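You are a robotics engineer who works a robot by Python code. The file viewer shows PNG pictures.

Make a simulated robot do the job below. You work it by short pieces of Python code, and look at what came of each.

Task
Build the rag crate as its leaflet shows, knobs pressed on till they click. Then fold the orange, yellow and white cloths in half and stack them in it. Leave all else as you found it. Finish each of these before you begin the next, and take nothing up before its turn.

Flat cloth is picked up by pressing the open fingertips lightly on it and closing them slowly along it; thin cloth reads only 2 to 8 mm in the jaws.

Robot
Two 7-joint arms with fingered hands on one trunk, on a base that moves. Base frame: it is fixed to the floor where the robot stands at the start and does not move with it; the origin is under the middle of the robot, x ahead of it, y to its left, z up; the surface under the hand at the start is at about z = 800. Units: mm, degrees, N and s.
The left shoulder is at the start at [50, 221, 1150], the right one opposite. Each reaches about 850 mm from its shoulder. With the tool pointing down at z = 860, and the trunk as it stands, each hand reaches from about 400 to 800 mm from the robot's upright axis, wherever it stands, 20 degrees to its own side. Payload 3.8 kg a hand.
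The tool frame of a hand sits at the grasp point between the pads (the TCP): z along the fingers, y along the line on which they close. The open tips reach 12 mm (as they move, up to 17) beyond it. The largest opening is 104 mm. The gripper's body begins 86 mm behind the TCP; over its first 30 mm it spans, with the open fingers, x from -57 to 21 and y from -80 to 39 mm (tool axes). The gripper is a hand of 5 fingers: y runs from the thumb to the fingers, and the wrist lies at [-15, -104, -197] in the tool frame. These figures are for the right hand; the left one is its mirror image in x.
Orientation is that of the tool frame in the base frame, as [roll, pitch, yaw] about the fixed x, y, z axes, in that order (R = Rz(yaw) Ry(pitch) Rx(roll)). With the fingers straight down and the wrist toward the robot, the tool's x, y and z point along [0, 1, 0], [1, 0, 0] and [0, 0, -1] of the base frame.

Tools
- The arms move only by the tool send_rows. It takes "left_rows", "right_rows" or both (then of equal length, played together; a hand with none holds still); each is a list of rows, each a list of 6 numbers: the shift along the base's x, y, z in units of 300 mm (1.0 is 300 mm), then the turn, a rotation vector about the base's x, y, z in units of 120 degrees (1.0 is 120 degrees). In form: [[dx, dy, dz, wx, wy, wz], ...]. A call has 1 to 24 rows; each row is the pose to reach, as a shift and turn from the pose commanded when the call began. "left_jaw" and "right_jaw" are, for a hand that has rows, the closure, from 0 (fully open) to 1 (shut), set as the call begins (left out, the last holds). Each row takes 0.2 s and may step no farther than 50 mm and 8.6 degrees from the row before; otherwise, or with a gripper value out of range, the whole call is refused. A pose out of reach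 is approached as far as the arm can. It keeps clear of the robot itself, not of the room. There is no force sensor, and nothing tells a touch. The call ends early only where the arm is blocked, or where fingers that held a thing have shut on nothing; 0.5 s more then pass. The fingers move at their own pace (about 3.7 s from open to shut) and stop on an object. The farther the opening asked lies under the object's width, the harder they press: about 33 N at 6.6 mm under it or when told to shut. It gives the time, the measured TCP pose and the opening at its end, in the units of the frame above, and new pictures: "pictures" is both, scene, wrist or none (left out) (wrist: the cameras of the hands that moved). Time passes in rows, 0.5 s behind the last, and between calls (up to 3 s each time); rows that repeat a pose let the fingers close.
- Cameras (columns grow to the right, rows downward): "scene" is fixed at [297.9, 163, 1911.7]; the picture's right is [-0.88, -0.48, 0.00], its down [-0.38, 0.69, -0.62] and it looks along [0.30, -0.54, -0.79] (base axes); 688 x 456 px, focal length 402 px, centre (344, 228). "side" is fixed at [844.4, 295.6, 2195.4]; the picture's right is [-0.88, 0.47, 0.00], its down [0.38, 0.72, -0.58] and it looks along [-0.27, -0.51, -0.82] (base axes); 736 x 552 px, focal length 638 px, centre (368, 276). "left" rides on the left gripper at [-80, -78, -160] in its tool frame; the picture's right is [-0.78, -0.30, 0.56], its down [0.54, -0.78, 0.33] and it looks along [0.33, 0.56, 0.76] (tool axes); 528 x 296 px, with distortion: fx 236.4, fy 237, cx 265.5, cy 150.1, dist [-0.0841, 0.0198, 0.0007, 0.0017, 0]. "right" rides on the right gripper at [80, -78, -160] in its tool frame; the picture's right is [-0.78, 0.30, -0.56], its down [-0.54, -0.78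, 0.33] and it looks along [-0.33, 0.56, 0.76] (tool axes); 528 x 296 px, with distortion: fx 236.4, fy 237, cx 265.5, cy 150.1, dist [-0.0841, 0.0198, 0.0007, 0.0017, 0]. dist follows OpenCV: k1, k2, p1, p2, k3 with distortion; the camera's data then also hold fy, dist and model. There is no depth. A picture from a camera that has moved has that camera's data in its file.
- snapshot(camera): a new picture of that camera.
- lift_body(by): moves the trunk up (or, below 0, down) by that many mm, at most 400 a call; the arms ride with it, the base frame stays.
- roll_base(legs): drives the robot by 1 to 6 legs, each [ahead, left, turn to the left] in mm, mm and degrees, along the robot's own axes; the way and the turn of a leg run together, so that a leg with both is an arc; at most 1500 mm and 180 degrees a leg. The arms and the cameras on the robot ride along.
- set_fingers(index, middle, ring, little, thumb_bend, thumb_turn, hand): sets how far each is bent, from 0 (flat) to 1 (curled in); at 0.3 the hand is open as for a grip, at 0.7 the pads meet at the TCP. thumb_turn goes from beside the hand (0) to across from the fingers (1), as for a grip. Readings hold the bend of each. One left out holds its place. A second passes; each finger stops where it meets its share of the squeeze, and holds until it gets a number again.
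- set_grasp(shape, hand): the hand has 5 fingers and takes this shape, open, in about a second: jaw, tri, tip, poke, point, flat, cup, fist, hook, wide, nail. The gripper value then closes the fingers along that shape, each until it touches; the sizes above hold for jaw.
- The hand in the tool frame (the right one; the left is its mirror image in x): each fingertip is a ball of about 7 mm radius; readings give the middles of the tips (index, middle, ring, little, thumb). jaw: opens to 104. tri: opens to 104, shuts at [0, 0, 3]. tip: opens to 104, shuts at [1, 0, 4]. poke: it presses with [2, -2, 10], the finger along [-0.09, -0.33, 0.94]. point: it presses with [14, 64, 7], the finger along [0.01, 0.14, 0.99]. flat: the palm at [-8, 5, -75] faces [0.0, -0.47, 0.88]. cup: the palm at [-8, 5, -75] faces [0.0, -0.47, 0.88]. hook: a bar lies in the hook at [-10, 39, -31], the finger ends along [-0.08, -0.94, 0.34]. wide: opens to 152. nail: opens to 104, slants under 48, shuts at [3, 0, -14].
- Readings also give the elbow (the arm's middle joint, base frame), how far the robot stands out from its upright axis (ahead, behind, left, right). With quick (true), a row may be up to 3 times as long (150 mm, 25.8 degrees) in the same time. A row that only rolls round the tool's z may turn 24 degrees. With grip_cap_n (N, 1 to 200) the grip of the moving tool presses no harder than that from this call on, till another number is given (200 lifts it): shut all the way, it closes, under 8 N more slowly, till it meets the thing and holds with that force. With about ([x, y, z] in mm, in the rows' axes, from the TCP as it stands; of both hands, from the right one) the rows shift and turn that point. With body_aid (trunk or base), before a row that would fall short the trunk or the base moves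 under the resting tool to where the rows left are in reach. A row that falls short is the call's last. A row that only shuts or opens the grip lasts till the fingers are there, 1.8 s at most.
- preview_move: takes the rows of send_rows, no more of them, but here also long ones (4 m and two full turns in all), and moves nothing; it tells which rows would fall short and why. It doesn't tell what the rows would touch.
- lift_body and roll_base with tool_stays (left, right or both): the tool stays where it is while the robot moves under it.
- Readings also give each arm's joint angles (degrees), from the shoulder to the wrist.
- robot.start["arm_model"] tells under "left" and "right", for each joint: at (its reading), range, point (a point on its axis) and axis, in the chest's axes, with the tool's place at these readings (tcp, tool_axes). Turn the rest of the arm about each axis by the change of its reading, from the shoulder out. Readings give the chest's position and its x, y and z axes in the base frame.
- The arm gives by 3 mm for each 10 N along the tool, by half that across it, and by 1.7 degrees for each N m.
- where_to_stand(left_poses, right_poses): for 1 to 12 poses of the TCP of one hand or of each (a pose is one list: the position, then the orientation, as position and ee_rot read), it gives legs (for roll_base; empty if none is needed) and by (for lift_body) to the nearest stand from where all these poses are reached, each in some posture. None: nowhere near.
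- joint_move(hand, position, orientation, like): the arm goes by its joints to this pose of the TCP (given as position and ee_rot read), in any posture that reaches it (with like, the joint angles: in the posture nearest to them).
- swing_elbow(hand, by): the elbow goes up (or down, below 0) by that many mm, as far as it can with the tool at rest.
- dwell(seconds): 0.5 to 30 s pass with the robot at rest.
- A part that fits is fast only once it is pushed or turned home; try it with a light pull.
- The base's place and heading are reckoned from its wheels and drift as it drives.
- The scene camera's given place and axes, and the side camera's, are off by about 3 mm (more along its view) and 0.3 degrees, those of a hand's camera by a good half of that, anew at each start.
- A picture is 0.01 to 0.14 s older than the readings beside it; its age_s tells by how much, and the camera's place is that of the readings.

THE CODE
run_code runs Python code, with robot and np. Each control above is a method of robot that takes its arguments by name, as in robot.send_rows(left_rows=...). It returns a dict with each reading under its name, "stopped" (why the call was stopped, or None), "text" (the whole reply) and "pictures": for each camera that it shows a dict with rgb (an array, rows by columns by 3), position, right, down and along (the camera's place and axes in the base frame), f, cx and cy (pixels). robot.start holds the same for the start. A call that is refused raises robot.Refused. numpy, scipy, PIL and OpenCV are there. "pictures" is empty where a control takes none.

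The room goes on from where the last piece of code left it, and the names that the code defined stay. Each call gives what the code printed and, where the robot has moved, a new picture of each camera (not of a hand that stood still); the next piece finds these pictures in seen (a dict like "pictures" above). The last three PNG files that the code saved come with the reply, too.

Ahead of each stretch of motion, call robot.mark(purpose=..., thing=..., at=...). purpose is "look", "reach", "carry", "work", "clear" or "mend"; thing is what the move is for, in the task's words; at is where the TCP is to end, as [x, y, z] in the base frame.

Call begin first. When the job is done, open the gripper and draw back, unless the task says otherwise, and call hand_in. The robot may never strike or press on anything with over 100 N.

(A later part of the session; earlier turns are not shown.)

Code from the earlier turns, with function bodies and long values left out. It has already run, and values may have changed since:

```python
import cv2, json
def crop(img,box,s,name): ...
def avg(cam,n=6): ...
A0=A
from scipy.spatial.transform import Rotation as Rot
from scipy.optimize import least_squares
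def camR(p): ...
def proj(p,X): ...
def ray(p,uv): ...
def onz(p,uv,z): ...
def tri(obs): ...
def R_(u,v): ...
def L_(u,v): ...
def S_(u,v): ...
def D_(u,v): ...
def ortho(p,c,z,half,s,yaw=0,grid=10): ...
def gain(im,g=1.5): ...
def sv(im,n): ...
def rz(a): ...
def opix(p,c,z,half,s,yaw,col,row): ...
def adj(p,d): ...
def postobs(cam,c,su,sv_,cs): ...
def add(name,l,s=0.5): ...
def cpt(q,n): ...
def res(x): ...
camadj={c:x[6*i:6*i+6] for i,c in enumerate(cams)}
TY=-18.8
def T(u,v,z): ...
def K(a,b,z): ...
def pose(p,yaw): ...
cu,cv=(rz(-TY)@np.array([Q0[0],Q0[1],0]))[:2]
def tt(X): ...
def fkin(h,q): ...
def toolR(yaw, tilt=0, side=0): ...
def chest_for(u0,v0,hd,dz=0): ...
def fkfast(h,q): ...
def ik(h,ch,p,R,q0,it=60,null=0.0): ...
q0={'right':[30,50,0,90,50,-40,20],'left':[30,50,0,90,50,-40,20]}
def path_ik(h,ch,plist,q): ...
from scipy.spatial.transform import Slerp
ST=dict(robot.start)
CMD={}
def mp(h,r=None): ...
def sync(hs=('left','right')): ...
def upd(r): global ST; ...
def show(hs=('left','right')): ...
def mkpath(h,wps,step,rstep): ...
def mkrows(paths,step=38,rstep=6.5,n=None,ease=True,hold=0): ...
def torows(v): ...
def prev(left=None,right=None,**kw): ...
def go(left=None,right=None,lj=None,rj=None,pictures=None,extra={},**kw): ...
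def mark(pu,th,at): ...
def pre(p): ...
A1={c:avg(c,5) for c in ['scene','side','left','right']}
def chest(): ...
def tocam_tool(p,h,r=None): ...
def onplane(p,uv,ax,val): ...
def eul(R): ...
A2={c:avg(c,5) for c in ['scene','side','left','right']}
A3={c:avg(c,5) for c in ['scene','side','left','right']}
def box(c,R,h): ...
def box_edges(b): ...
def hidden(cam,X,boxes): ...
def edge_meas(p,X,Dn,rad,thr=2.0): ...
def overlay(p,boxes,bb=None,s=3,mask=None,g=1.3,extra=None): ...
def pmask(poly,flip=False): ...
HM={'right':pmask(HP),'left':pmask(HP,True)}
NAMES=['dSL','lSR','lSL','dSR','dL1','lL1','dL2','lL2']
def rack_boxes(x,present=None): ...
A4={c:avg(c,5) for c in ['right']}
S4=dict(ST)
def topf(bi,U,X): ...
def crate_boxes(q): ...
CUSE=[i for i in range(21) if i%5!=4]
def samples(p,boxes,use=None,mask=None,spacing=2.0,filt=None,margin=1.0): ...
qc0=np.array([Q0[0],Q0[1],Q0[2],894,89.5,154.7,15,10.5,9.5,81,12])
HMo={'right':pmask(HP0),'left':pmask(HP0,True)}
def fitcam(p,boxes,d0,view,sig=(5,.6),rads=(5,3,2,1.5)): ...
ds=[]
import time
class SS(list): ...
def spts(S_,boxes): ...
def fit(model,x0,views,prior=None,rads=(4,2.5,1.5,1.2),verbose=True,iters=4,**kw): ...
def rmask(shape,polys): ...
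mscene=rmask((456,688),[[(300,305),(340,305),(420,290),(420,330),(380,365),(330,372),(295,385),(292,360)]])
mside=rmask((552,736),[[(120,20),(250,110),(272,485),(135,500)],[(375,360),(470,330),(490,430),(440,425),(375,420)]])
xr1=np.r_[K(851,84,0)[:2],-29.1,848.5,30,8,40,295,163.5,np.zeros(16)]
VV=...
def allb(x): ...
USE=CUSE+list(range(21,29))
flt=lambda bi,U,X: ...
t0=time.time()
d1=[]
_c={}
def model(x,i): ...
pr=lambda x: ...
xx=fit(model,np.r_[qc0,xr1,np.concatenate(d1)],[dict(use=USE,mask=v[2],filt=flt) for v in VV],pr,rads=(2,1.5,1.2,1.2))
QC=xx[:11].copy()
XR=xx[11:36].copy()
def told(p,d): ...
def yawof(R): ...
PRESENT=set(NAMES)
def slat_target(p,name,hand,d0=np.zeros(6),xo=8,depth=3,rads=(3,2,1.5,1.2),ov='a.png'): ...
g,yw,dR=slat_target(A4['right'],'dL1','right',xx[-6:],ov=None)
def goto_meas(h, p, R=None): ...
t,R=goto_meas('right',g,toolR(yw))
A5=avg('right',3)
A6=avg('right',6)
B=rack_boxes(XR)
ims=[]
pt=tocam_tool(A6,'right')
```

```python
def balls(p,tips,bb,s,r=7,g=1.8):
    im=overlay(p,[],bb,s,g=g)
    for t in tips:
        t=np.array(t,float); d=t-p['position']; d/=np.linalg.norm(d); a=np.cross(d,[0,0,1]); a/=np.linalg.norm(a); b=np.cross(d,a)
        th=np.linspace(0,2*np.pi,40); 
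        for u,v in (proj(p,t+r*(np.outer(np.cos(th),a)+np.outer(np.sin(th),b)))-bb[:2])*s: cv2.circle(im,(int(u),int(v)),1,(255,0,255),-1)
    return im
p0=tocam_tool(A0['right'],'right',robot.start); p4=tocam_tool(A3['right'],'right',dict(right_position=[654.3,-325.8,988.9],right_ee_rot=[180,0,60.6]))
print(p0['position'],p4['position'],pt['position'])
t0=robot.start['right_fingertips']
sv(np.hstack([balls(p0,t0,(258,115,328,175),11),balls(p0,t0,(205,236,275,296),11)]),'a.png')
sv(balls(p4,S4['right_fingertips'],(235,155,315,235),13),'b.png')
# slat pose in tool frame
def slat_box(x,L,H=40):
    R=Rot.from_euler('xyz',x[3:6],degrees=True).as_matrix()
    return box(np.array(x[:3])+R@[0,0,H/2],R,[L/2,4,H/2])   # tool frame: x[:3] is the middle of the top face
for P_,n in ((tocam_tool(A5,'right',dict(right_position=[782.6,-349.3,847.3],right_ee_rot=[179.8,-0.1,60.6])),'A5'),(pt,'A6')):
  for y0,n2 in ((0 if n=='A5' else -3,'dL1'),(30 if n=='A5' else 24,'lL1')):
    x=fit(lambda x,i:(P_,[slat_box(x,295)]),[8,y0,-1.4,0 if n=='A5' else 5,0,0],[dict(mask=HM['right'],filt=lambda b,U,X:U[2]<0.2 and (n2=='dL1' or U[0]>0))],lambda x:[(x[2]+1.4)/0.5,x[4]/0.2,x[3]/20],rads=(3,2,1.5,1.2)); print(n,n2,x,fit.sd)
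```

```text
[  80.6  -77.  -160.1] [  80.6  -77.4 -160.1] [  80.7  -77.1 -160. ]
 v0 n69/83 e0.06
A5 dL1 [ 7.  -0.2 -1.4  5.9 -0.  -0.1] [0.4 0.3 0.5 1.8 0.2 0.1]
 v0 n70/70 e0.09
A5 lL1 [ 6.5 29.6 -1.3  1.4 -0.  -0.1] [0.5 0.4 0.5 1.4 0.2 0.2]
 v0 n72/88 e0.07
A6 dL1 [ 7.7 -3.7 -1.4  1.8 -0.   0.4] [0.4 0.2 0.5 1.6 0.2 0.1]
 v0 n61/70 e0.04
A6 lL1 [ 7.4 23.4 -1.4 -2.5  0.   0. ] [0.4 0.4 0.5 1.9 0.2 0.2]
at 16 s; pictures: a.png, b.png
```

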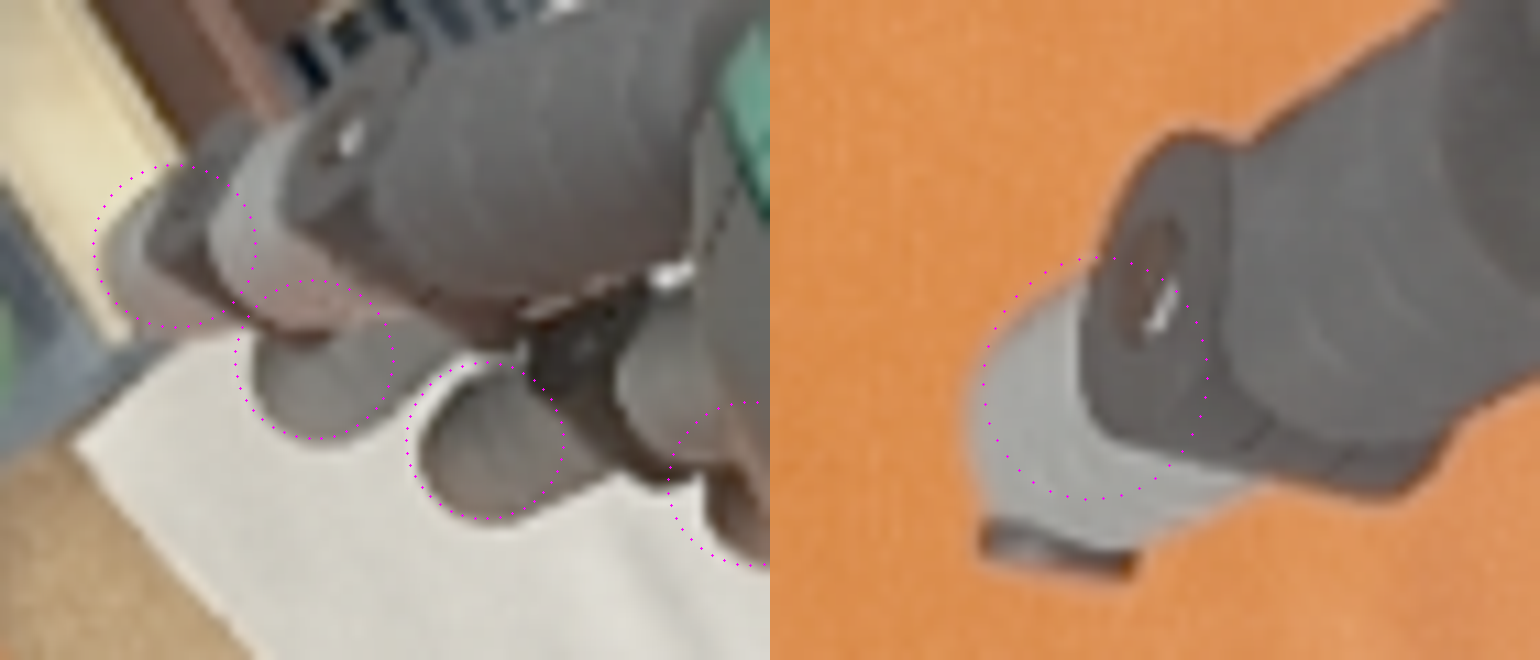

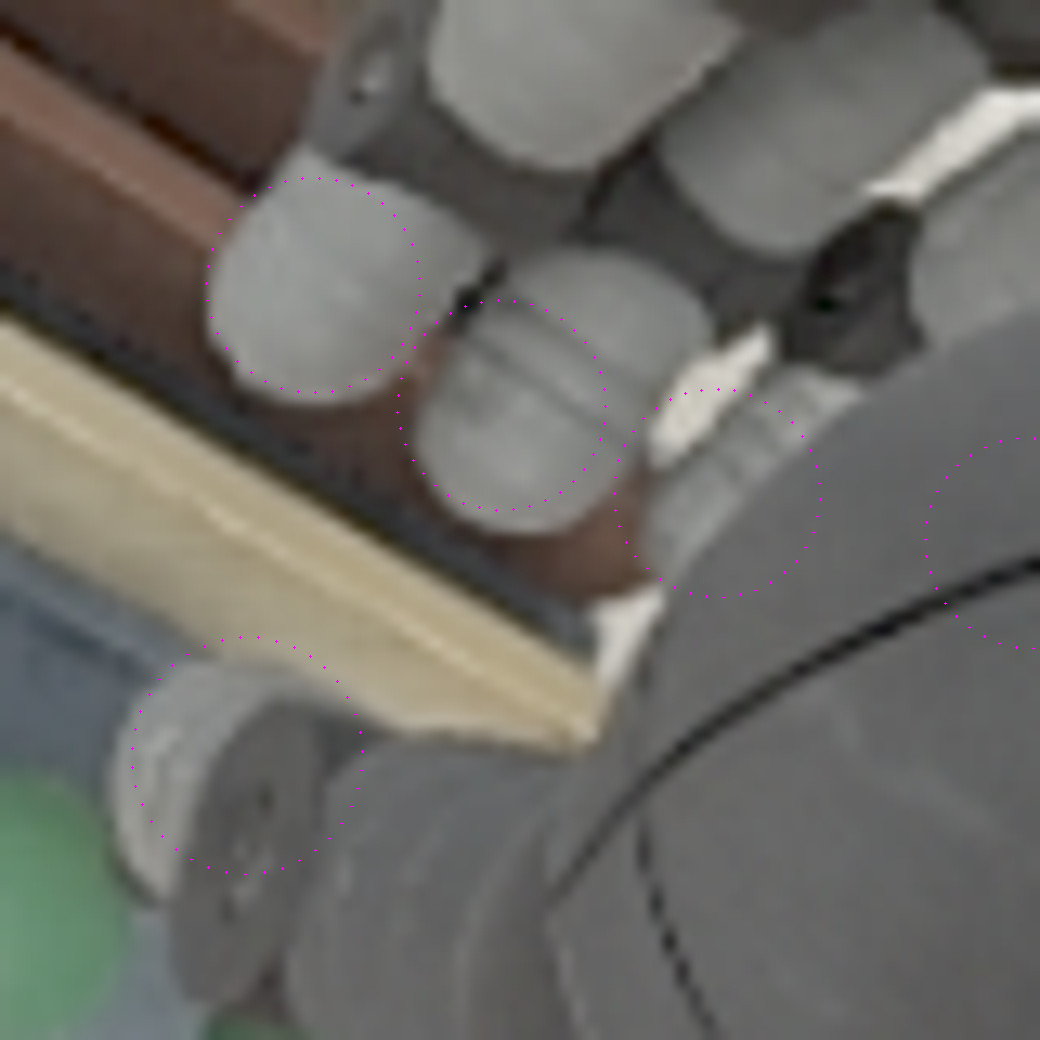

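```python
mark('carry','first dark long slat',T(cu+90,cv,845))
p,R=CMD['right']
r=go(right=[(p+[0,0,54],R)],step=11); show(('right',)); print(ST['right_fingertips'])
A7=avg('right',6); pt=tocam_tool(A7,'right')
sv(overlay(pt,[slat_box([7.7,-3.7,-1.4,0,0,0.4],295)],(40,30,400,296),4,HM['right'],g=1.6),'a.png')
```

```text
right pos [ 782.6 -349.4  899.3] tab [853.4 -78.6 899.3] rot [180.0, -0.2, 60.6] w 2.0 q [85.9, 28.3, -80.3, 74.2, 44.2, -76.9, 70.8] elb [ 541.7 -331.9 1098. ] cmd-meas [ 0.8 -1.1 -0.8]
t 17.4 base [134.3, -115.0, -7.2] chest [146.0, -118.1, 1154.8] [0.9822, -0.1267, -0.1383] [-227.0, 229.0]
[[6.8, 8.6, 3.9], [-11.3, 7.5, 3.6], [-27.2, 5.7, -0.1], [-43.7, 6.2, -11.7], [1.4, -8.1, 3.4]]
at 17 s; pictures: scene, right, side, a.png
```

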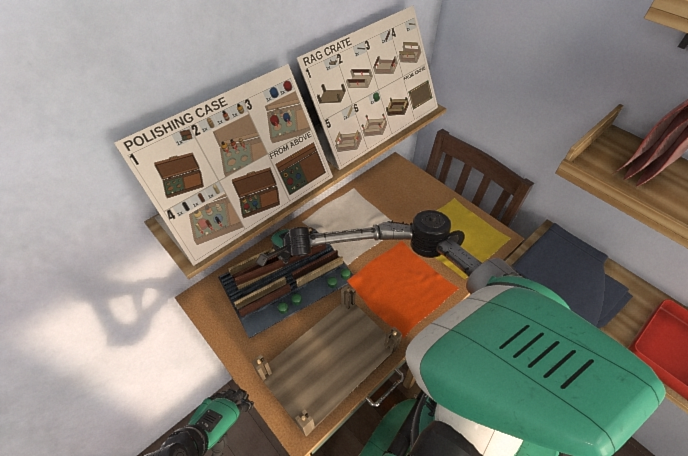

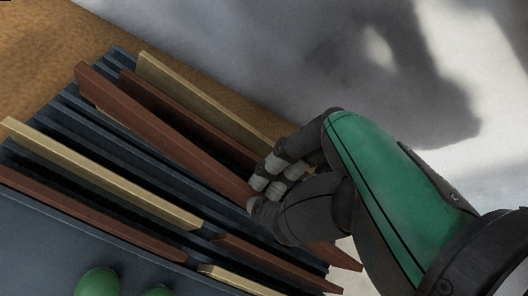

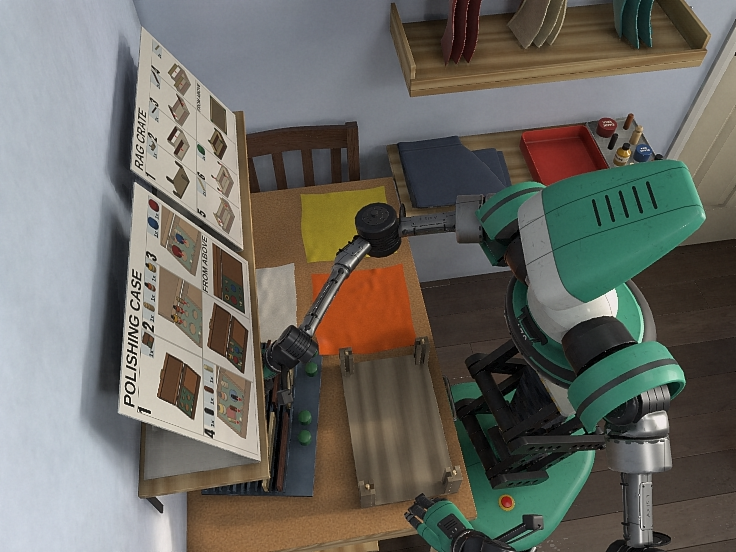

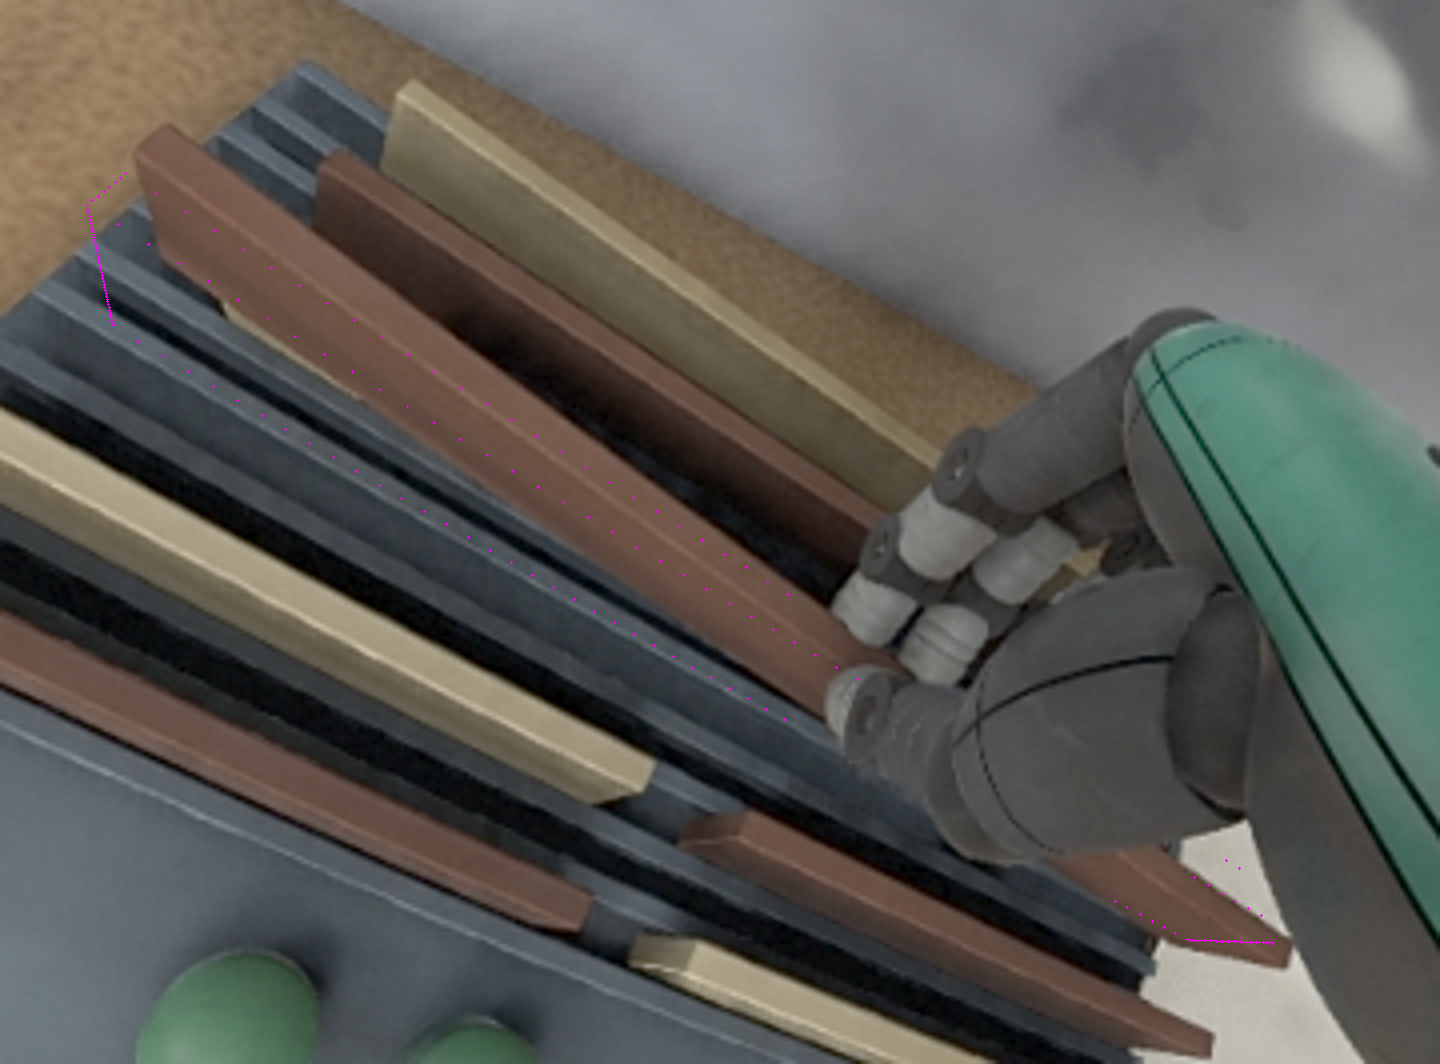

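```python
def corners(b):
    c,R,h=b; return np.array([c+R@(h*np.array([i,j,k])) for i in(-1,1) for j in(-1,1) for k in(-1,1)])
def P4(u,v): return np.array([40+u/4,30+v/4])
ob=[((1,1,-1),P4(170,124)),((1,-1,-1),P4(134,155)),((1,-1,1),P4(160,258)),((-1,-1,-1),P4(1287,966)),((-1,1,-1),P4(1292,938)),((-1,-1,1),P4(1193,952))]
def f(x):
    c,R,h=slat_box(x[:6],295,x[6])
    return np.concatenate([proj(pt,c+R@(h*np.array(k)))[0]-uv for k,uv in ob]+[[(x[2]+1.4)/2,(x[6]-40)/3]])
s=least_squares(f,[7.7,-3,-1.4,0,0,5,40]); print(s.x,s.fun)
x=fit(lambda x,i:(pt,[slat_box(x[:6],295,x[6])]),s.x,[dict(mask=HM['right'])],lambda x:[(x[2]+1.4)/2,(x[6]-40)/3],rads=(2,1.5,1.2),spacing=1); print(x,fit.sd)
sv(overlay(pt,[slat_box(x[:6],295,x[6])],(40,30,400,296),4,HM['right'],g=1.6),'a.png'); XS=x
```

```text
[ 9.5 -1.2  0.4 -4.7  0.5  4.  34.4] [ 0.5  0.6 -0.1  0.1 -0.5 -0.9  0.9  0.5  1.2 -0.4 -1.8 -0.2  0.9 -1.9]
 v0 n197/205 e0.17
[10.1 -1.6  1.1 -7.2  1.1  4.1 40.1] [1.1 0.5 0.8 0.4 0.5 0.2 0.9]
at 17 s; pictures: a.png
```

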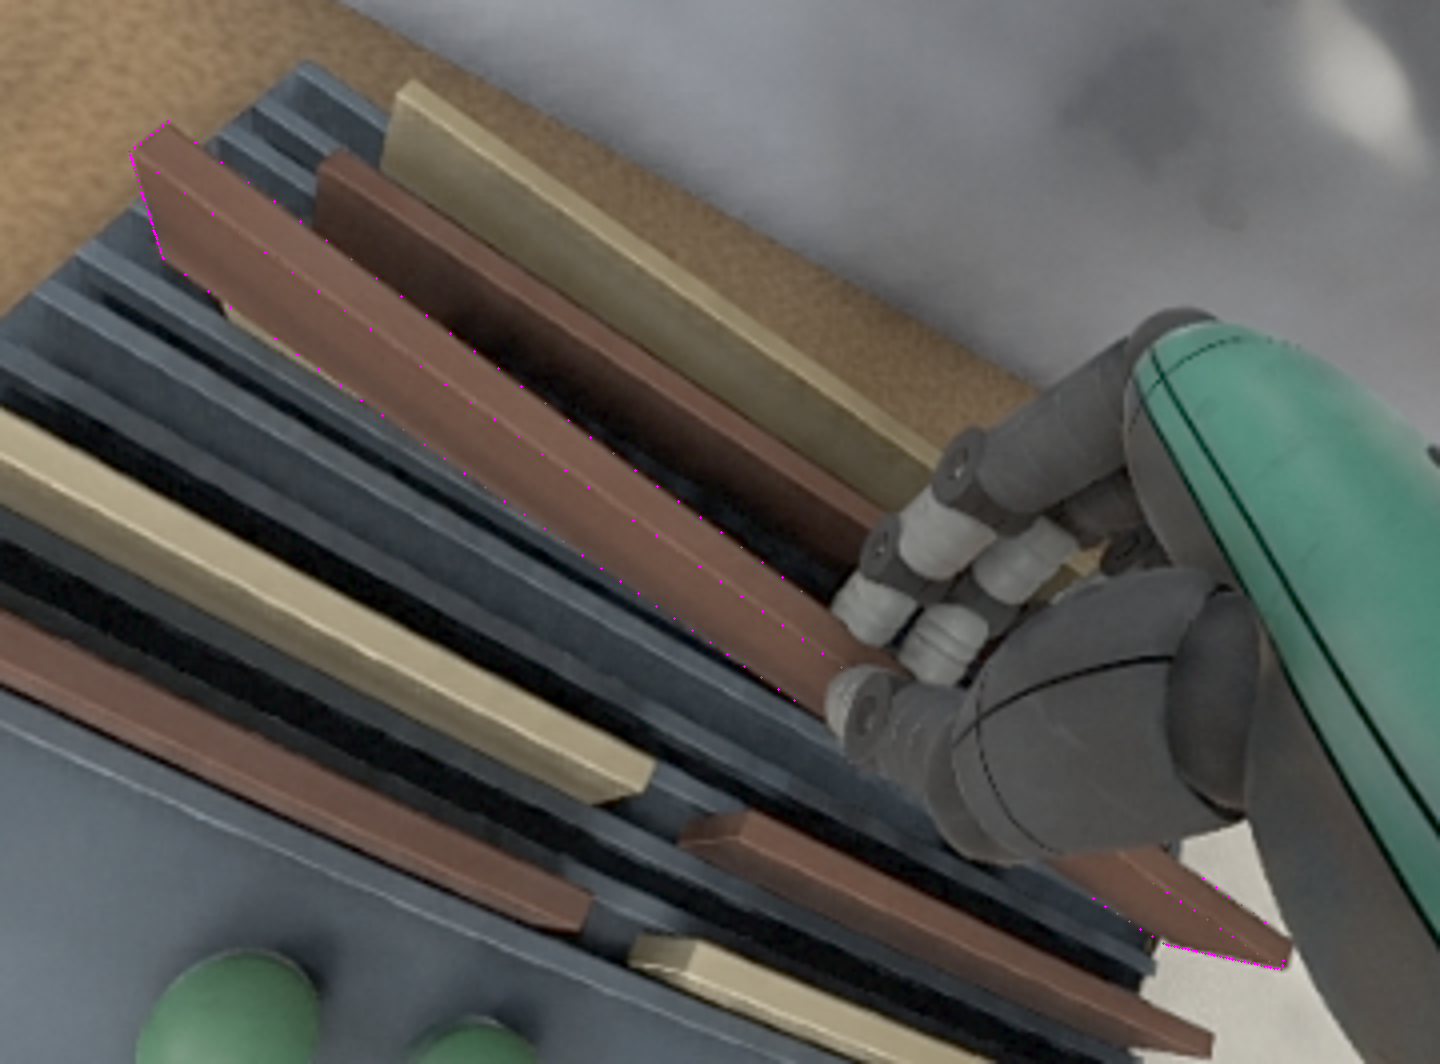

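```python
def CP(u,v,z,q=None):
    q=QC if q is None else q
    return np.array([q[0],q[1],0])+rz(q[2])@np.array([u,v,z])
def cc(X,q=None):
    q=QC if q is None else q
    return (np.array(X)-[q[0],q[1],0])@rz(q[2])
def tool_for(xs,top,yaw):
    Rs=Rot.from_euler('xyz',xs[3:6],degrees=True).as_matrix(); R=toolR(yaw)@Rs.T
    return np.array(top)-R@np.array(xs[:3]),R
t,R=tool_for(XS,CP(90,0,918+40),QC[2]); t=t-[0,2,0]
p0_,R0_=CMD['right']
mid=np.array([*(p0_[:2]*0.55+t[:2]*0.45),t[2]-4])
prev(right=[(mid,Slerp([0,1],Rot.from_matrix([R0_,R]))(0.5).as_matrix()),(t,R)],step=28)
r=go(right=[(mid,Slerp([0,1],Rot.from_matrix([R0_,R]))(0.5).as_matrix()),(t,R)],step=28); show(('right',)); print(ST['right_fingertips'])
def snaps(n=5,cams=('scene','side','left','right')): return {c:avg(c,n) for c in cams}
A=snaps()
crop(gain(A['scene']['rgb']),(230,260,410,440),6,'a.png'); crop(gain(A['side']['rgb']),(320,320,490,530),6,'b.png')
sv(np.vstack([overlay(A['right'],[],None,2.5),overlay(A['left'],[],None,2.5)]),'c.png')
```

```text
10 rows: every row is in reach
right fingertips at the last pose, as now bent (base frame): [[621.0, -208.0, 955.0], [617.0, -225.0, 956.0], [610.0, -240.0, 959.0], [609.0, -256.0, 971.0], [605.0, -209.0, 958.0]]
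STOPPED: stopped in row 10 (right hand): the held thing left the tool; the commanded pose is now the measured one
time: 20.0
left_position: [590.9, 111.2, 990.0]
left_ee_rot: [180.0, 0.0, 5.6]
left_gripper_width: 103.6
left_shape: jaw
left_bend: [0.3, 0.3, 0.3, 0.3, 0.3, 0.97]
left_fingertips: [[-5.9, 58.3, 2.7], [11.7, 59.0, 4.2], [27.9, 60.2, -0.3], [43.2, 57.3, -19.3], [0.1, -59.3, 2.3]]
left_joint angles: [32.3, 56.5, -0.5, 110.7, 97.1, -99.5, -44.2]
left_elbow: [337.1, 325.1, 1014.0]
right_position: [612.9, -212.4, 959.1]
right_ee_rot: [-173.0, 0.6, 75.4]
right_gripper_width: 0.0
right_shape: jaw
right_bend: [0.7, 0.71, 0.71, 0.71, 0.7, 1.0]
right_fingertips: [[5.4, 4.7, 3.1], [-11.0, 3.5, 3.0], [-27
right pos [ 612.9 -212.4  959.1] tab [648.7  -3.6 959.1] rot [-173.0, 0.6, 75.4] w 0.0 q [88.4, 31.1, -77.1, 111.1, 55.0, -97.4, 81.0] elb [ 541.2 -345.1 1112. ] cmd-meas [0. 0. 0.]
t 20.0 base [134.3, -115.0, -7.2] chest [146.1, -118.2, 1154.5] [0.9822, -0.1267, -0.1386] [-227.0, 229.0]
[[5.4, 4.7, 3.1], [-11.0, 3.5, 3.0], [-27.5, 3.4, -0.1], [-43.7, 6.2, -11.7], [-1.4, -2.8, 3.0]]
at 20 s; pictures: scene, right, side, a.png, b.png, c.png
```

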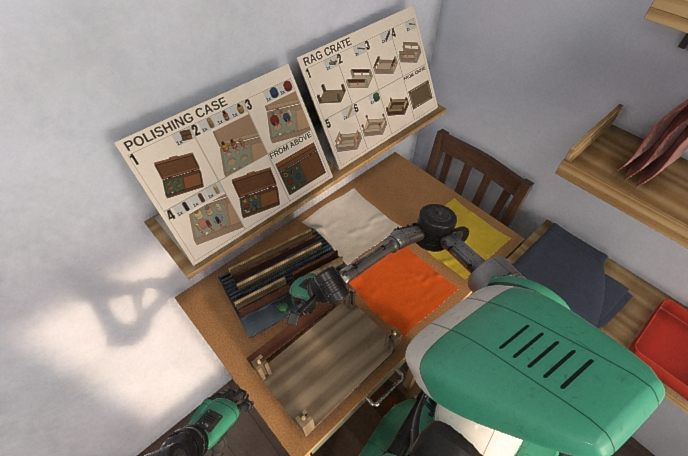

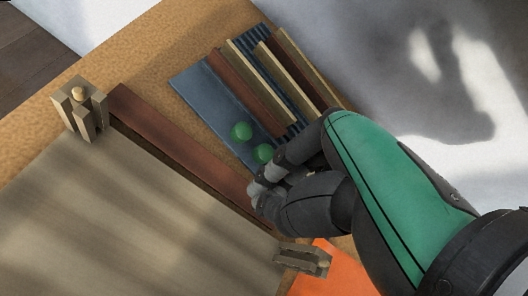

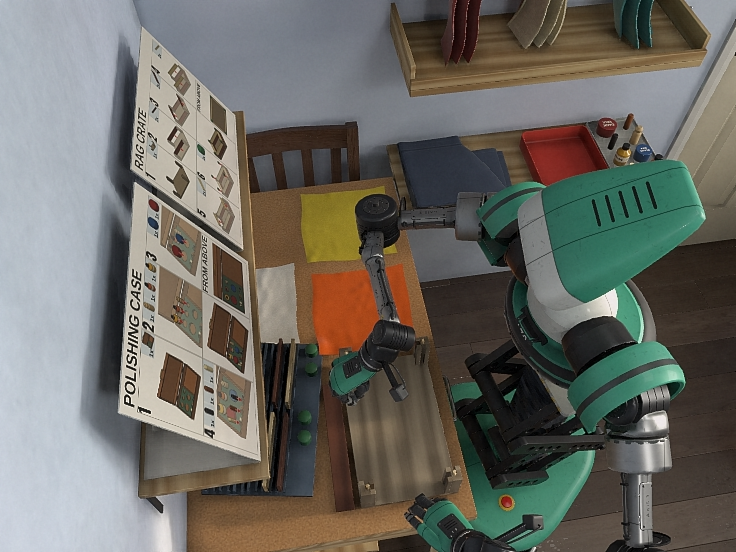

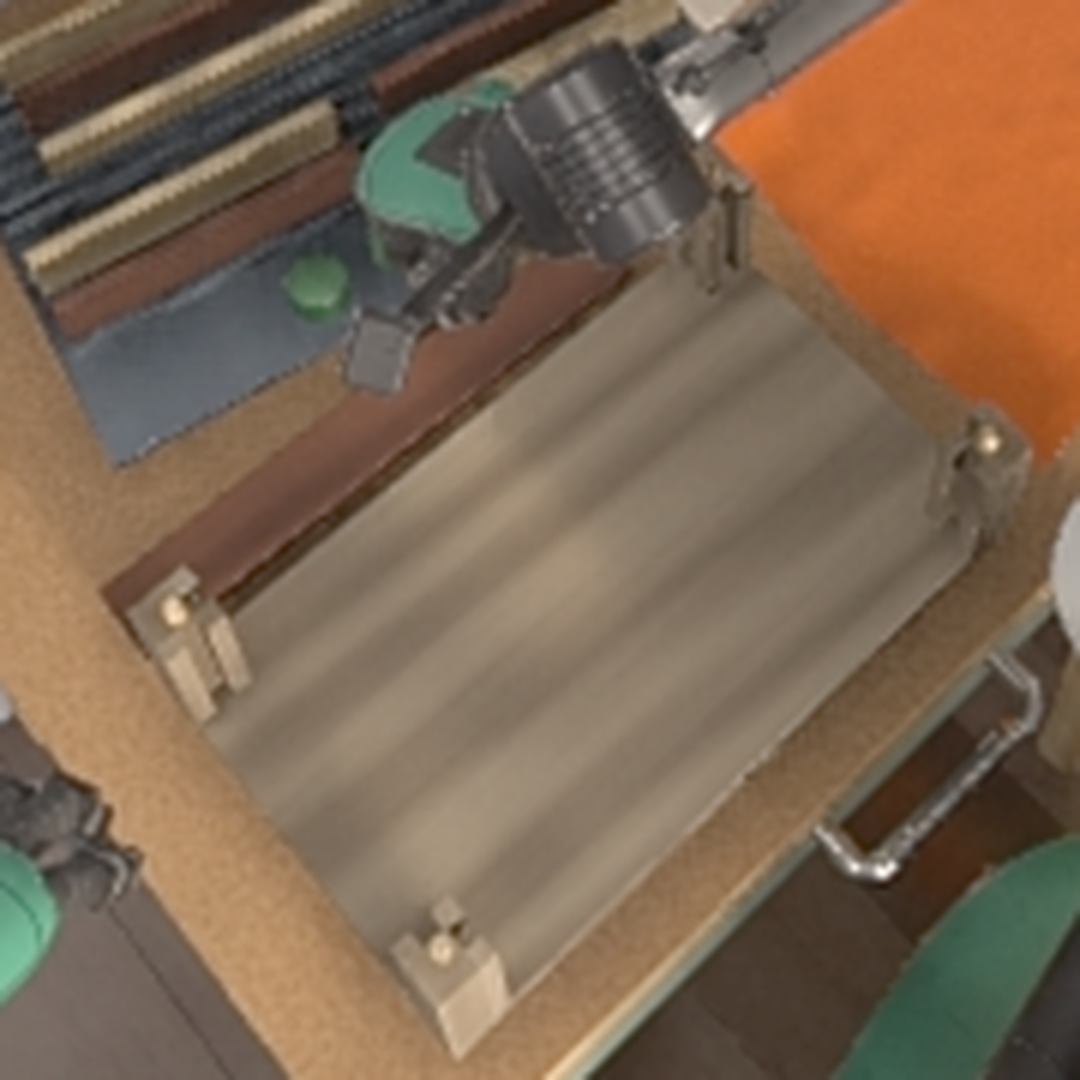

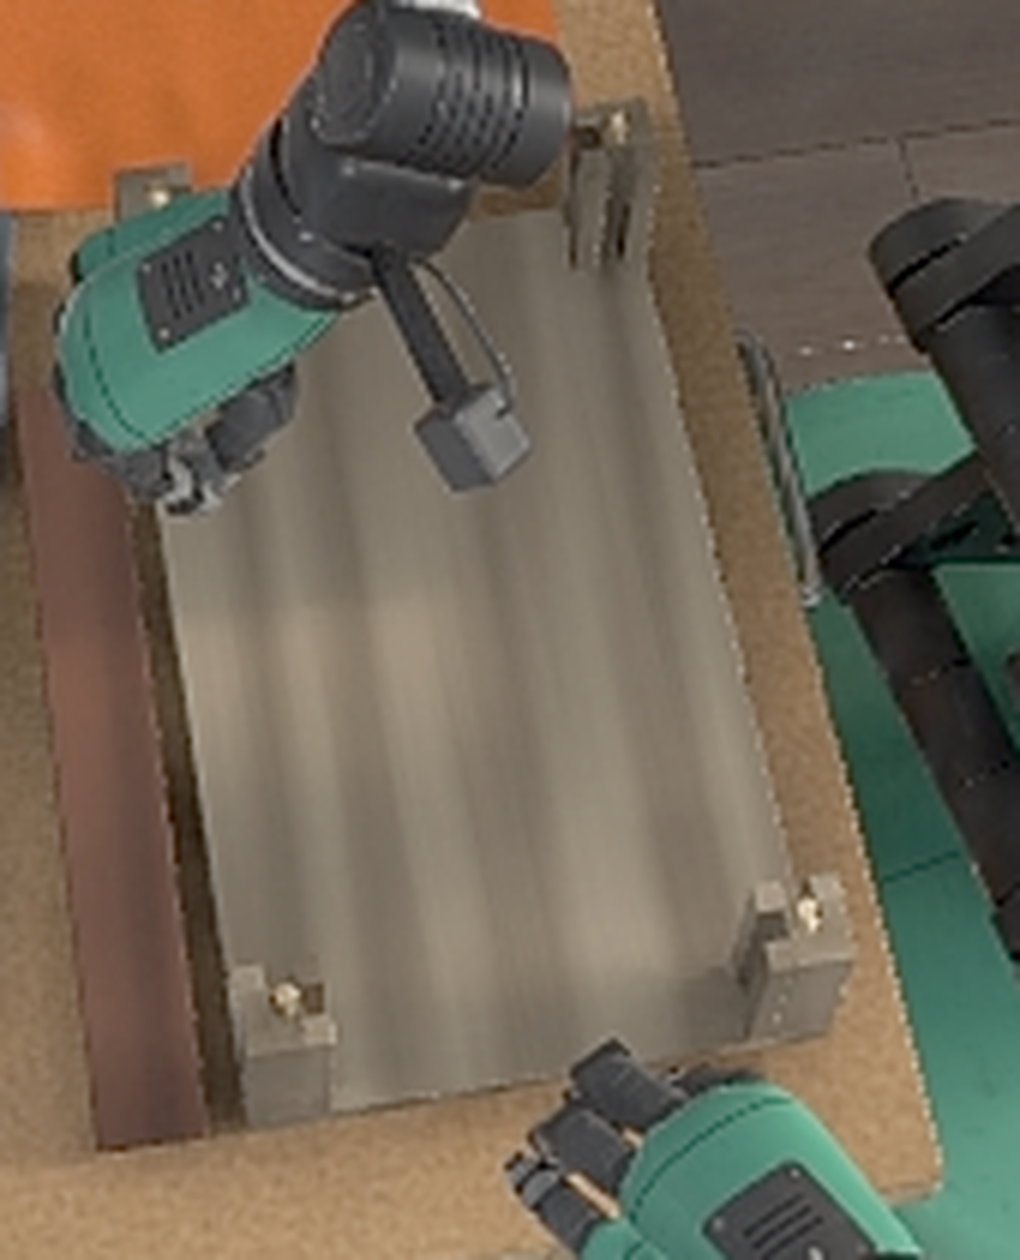

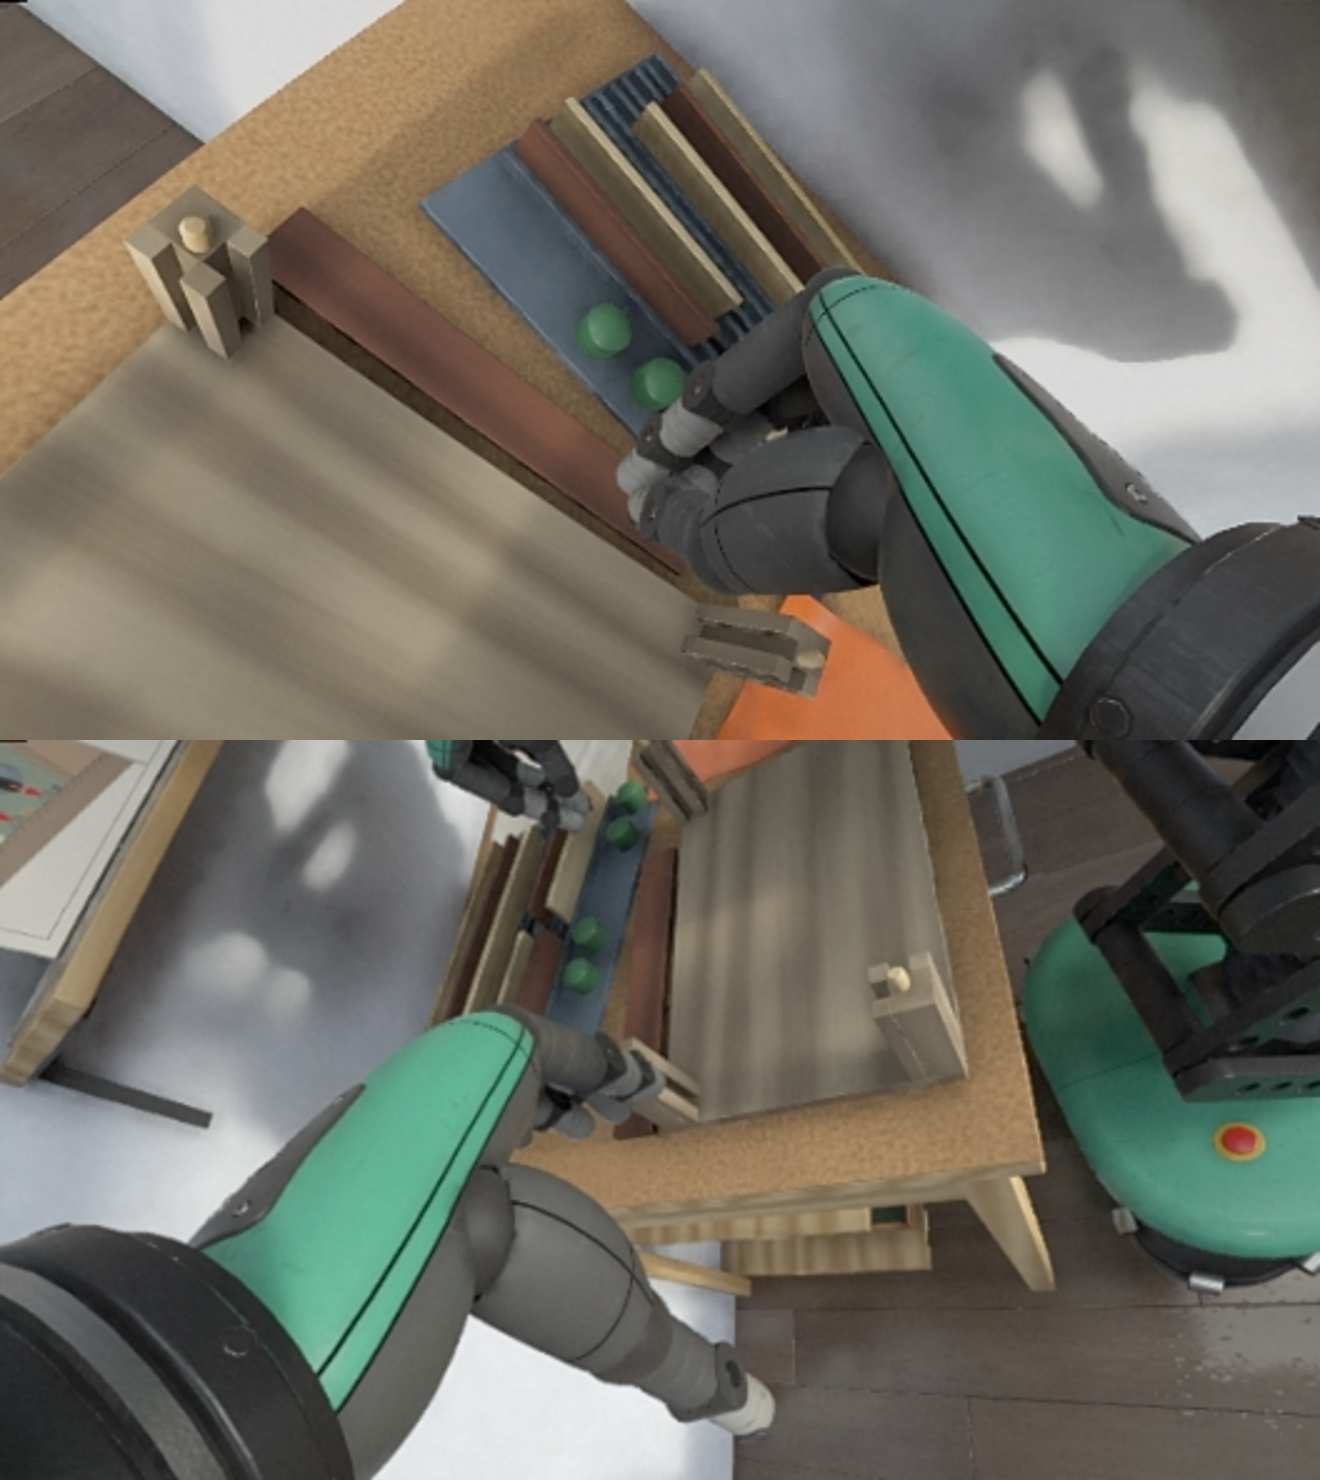

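```python
def capsule_mask(p,caps):
    Hh,W=p['rgb'].shape[:2]; m=np.zeros((Hh,W),np.uint8)
    for a,b,r in caps:
        for t in np.linspace(0,1,14):
            X=np.array(a)*(1-t)+np.array(b)*t; dep=(X-p['position'])@p['along']
            if dep<r+20: continue
            u,v=proj({k:v for k,v in p.items() if k!='dist'} if False else p,X)[0]
            if abs(u)<3000 and abs(v)<3000 and np.linalg.norm(X-p['position'])<1.9*dep: cv2.circle(m,(int(u),int(v)),int(r*p['f']/dep)+1,1,-1)
    return m>0
def robot_caps(hs=('left','right')):
    caps=[]
    for h in hs:
        t,R=mp(h); sx=1 if h=='right' else -1; L=lambda x,y,z:t+R@np.array([sx*x,y,z])
        w=L(-15,-104,-197); e=np.array(ST[h+'_elbow'])
        caps+=[(e,w,42),(w,L(-15,-60,-150),55),(L(-15,-60,-150),L(-15,0,-90),52),(L(-15,-70,-165),L(80,-80,-165),16),(L(85,-85,-170),L(80,-78,-160),26),(e,e,75)]
        ft=np.array(ST[h+'_fingertips'])
        for k in range(4): caps.append((t+R@ft[k],t+R@np.array([ft[k][0],max(ft[k][1],30),-55]),14))
        caps.append((t+R@ft[4],L(0,-50,-70),17))
    return caps
SHELFM=rmask((552,736),[[(120,20),(250,110),(272,485),(135,500)]])
HEADM=rmask((456,688),[[(403,345),(480,280),(688,280),(688,456),(400,456)]])
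def masks(A):
    M={}
    for c,p in A.items():
        if c in('scene','side'): M[c]=capsule_mask(adj(p,DC[c]),robot_caps())|(SHELFM if c=='side' else HEADM)
        else:
            o='left' if c=='right' else 'right'
            M[c]=(HM[c] if ST[c+'_gripper_width']<50 else HMo[c])|capsule_mask(p,robot_caps((o,)))
    return M
DC={'scene':xx[36+30:42+30].copy(),'side':xx[36+36:42+36].copy(),'left':xx[36+24:42+24].copy(),'right':np.array([0,2,-1,0,-.2,.3])}
M=masks(A); cams=['scene','side','left','right']
def flat_box(x): return box(CP(x[0],x[1],x[3]+4),rz(QC[2]+x[2]),[x[4]/2,147.5,4])
xf0=[138,32,0,801,40]
sv(gain(ortho(adj(A['side'],DC['side']),CP(130,20,0),809,(90,200),3.5,QC[2],10)),'a.png')
sv(gain(ortho(adj(A['right'],DC['right']),CP(130,20,0),809,(90,200),3.5,QC[2],10)),'b.png')
```

```text
at 20 s; pictures: a.png, b.png
```

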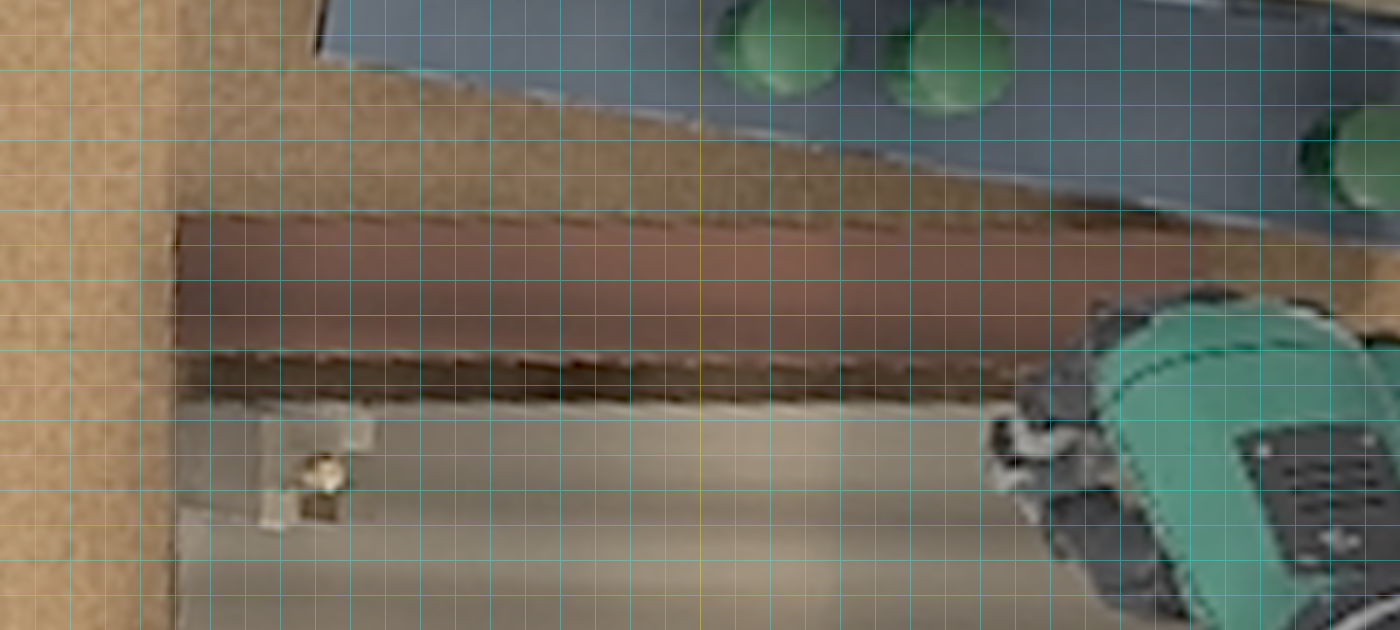

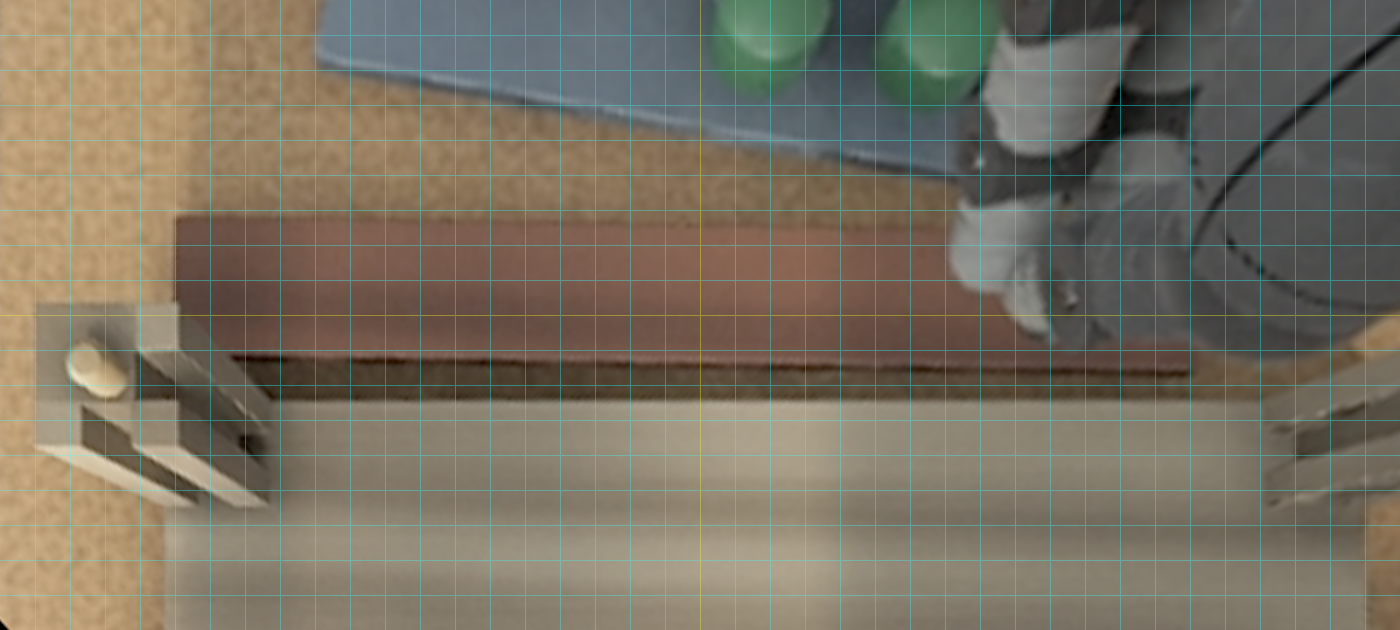

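```python
B=crate_boxes(QC)+[flat_box([137.5,22.5,-1,801,40])]
for c in cams:
    DC[c]=fit(lambda x,i:(adj(A[c],x),B),DC[c],[dict(use=CUSE,mask=M[c])],lambda x:(x-DC[c])/np.array([3]*3+[.3]*3),rads=(3,2,1.5)); print(c,DC[c])
xf=fit(lambda x,i:(adj(A[cams[i]],DC[cams[i]]),crate_boxes(QC)+[flat_box(x)]),[137.5,22.5,-1,801,40],[dict(use=[21],mask=M[c]) for c in cams],lambda x:[(x[3]-801)/2],rads=(2,1.5,1.2)); print(xf,fit.sd)
# handover reach
ch=chest()
for u,z in [(640,1000),(690,1000),(690,1050)]:
  for a in (55,70,85):
    q,e,m,P=ik('right',ch,T(u,10,z),toolR(TY,a),ST['right_joint angles'],null=15); q2,e2,m2,P2=ik('left',ch,T(u,52,z+8),toolR(TY,a-90),q0['left'],null=15)
    print(u,z,a,'R e%.0f m%.0f'%(e,m),q.round(),tt(P[3]).round(),tt(P[5]).round(),'L e%.0f m%.0f'%(e2,m2),q2.round(),tt(P2[3]).round())
mark('mend','fallen dark long slat',CP(xf[0],xf[1],812))
r=upd(robot.set_grasp(shape='nail',hand='right')); print(ST['right_fingertips'],ST['right_gripper_width'],ST['right_bend'])
r=go(right=[(CP(xf[0],xf[1]-3,850)-[0,2,0],toolR(QC[2]+xf[2]))],rj=1-47/104,step=20,extra=dict(grip_cap_n=8)); show(('right',)); print(ST['right_fingertips'],ST['right_gripper_width'],ST['right_bend'])
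A=snaps()
crop(gain(A['left']['rgb']),(190,0,310,120),9,'a.png'); crop(gain(A['side']['rgb']),(300,340,400,450),9,'b.png')
sv(balls(tocam_tool(A['right'],'right'),ST['right_fingertips'],(200,100,380,280),6),'c.png')
```

```text
v0 n1121/1199 e0.13
scene [ 2.9 -0.4 -0.9 -0.1 -0.1 -0.2]
 v0 n869/903 e0.14
side [-2.8  0.7 -2.1 -0.  -0.2  0. ]
 v0 n760/818 e0.24
left [ 0.7 -1.1  3.9 -0.3 -0.3 -0. ]
 v0 n644/661 e0.18
right [-1.6  0.7 -1.1 -0.1 -0.4  0.3]
 v0 n160/167 e0.16 v1 n150/152 e0.31 v2 n128/178 e0.33 v3 n130/139 e0.16
[136.6  21.4  -1.  800.4  40. ] [0.2 0.2 0.1 0.3 0.2]
640 1000 55 R e0 m18 [ 38.  19. -68. 126. -54. -93.  65.] [ 424. -312.  910.] [ 419.   -5. 1028.] L e0 m25 [112.  21. -96.  81. 102. -90.  48.] [ 426.  290. 1215.]
640 1000 70 R e0 m24 [ 35.  22. -71. 120. -73. -86.  74.] [ 408. -327.  903.] [419.  -5. 969.] L e0 m28 [106.  29. -86.  97.  83. -87.  57.] [ 410.  326. 1187.]
640 1000 85 R e0 m30 [ 35.  23. -74. 112. -90. -85.  86.] [ 407. -333.  903.] [434.  -5. 913.] L e0 m27 [ 95.  34. -77. 112.  63. -88.  63.] [ 396.  348. 1144.]
690 1000 55 R e0 m17 [ 59.  26. -78. 120. -37. -98.  79.] [ 493. -330.  982.] [ 469.   -5. 1028.] L e0 m23 [109.  12. -93.  63.  98. -92.  39.] [ 445.  250. 1201.]
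690 1000 70 R e0 m26 [ 48.  25. -76. 115. -62. -89.  81.] [ 457. -333.  941.] [469.  -5. 969.] L e0 m27 [102.  22. -83.  83.  80. -88.  49.] [ 430.  296. 1174.]
690 1000 85 R e0 m29 [ 44.  24. -76. 106. -81. -86.  91.] [ 443. -331.  928.] [484.  -5. 913.] L e0 m27 [ 91.  28. -72.  99.  59. -88.  56.] [ 414.  322. 1127.]
690 1050 55 R e0 m11 [  72.   27.  -81.  123.  -26. -104.   80.] [ 523. -327. 1034.] [ 469.   -5. 1078.] L e0 m20 [116.  10. -97.  59. 106. -95.  37.] [ 440.  239. 1236.]
690 1050 70 R e0 m24 [ 52.  25. -73. 119. -56. -91.  75.] [ 474. -328.  958.] [ 469.   -5. 1019.] L e0 m26 [111.  21. -86.  80.  88. -89.  48.] [ 426.  290. 1214.]
690 1050 85 R e0 m29 [ 49.  25. -76. 112. -76. -86.  85.] [ 462. -333.  946.] [484.  -5. 963.] L e0 m27 [102.  28. -76.  97.  68. -88.  56.] [ 415.  322. 1174.]
[[0.7, 55.2, 3.6], [-8.3, -4.4, -45.5], [-24.2, -9.6, -52.7], [-35.4, -9.0, -58.0], [0.4, -55.2, 3.3]] 95.2 [0.32, 0.92, 0.93, 0.94, 0.34, 0.98]
right pos [ 663.9 -200.2  850.2] tab [693.   24.4 850.2] rot [-179.8, -0.1, 70.3] w 46.0 q [80.4, 24.6, -87.0, 99.3, 36.8, -86.6, 88.7] elb [ 538.1 -314.5 1067. ] cmd-meas [ 0.5 -0.3 -0.2]
t 23.2 base [134.3, -115.0, -7.2] chest [146.0, -118.1, 1154.4] [0.9822, -0.1267, -0.1386] [-227.0, 229.0]
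[[0.1, 30.3, -13.0], [-9.3, -3.7, -47.1], [-23.6, -7.4, -56.9], [-36.1, -7.5, -62.7], [1.2, -31.5, -14.5]] 46.0 [0.61, 0.93, 0.96, 0.97, 0.39, 1.0]
at 23 s; pictures: scene, right, side, a.png, b.png, c.png
```

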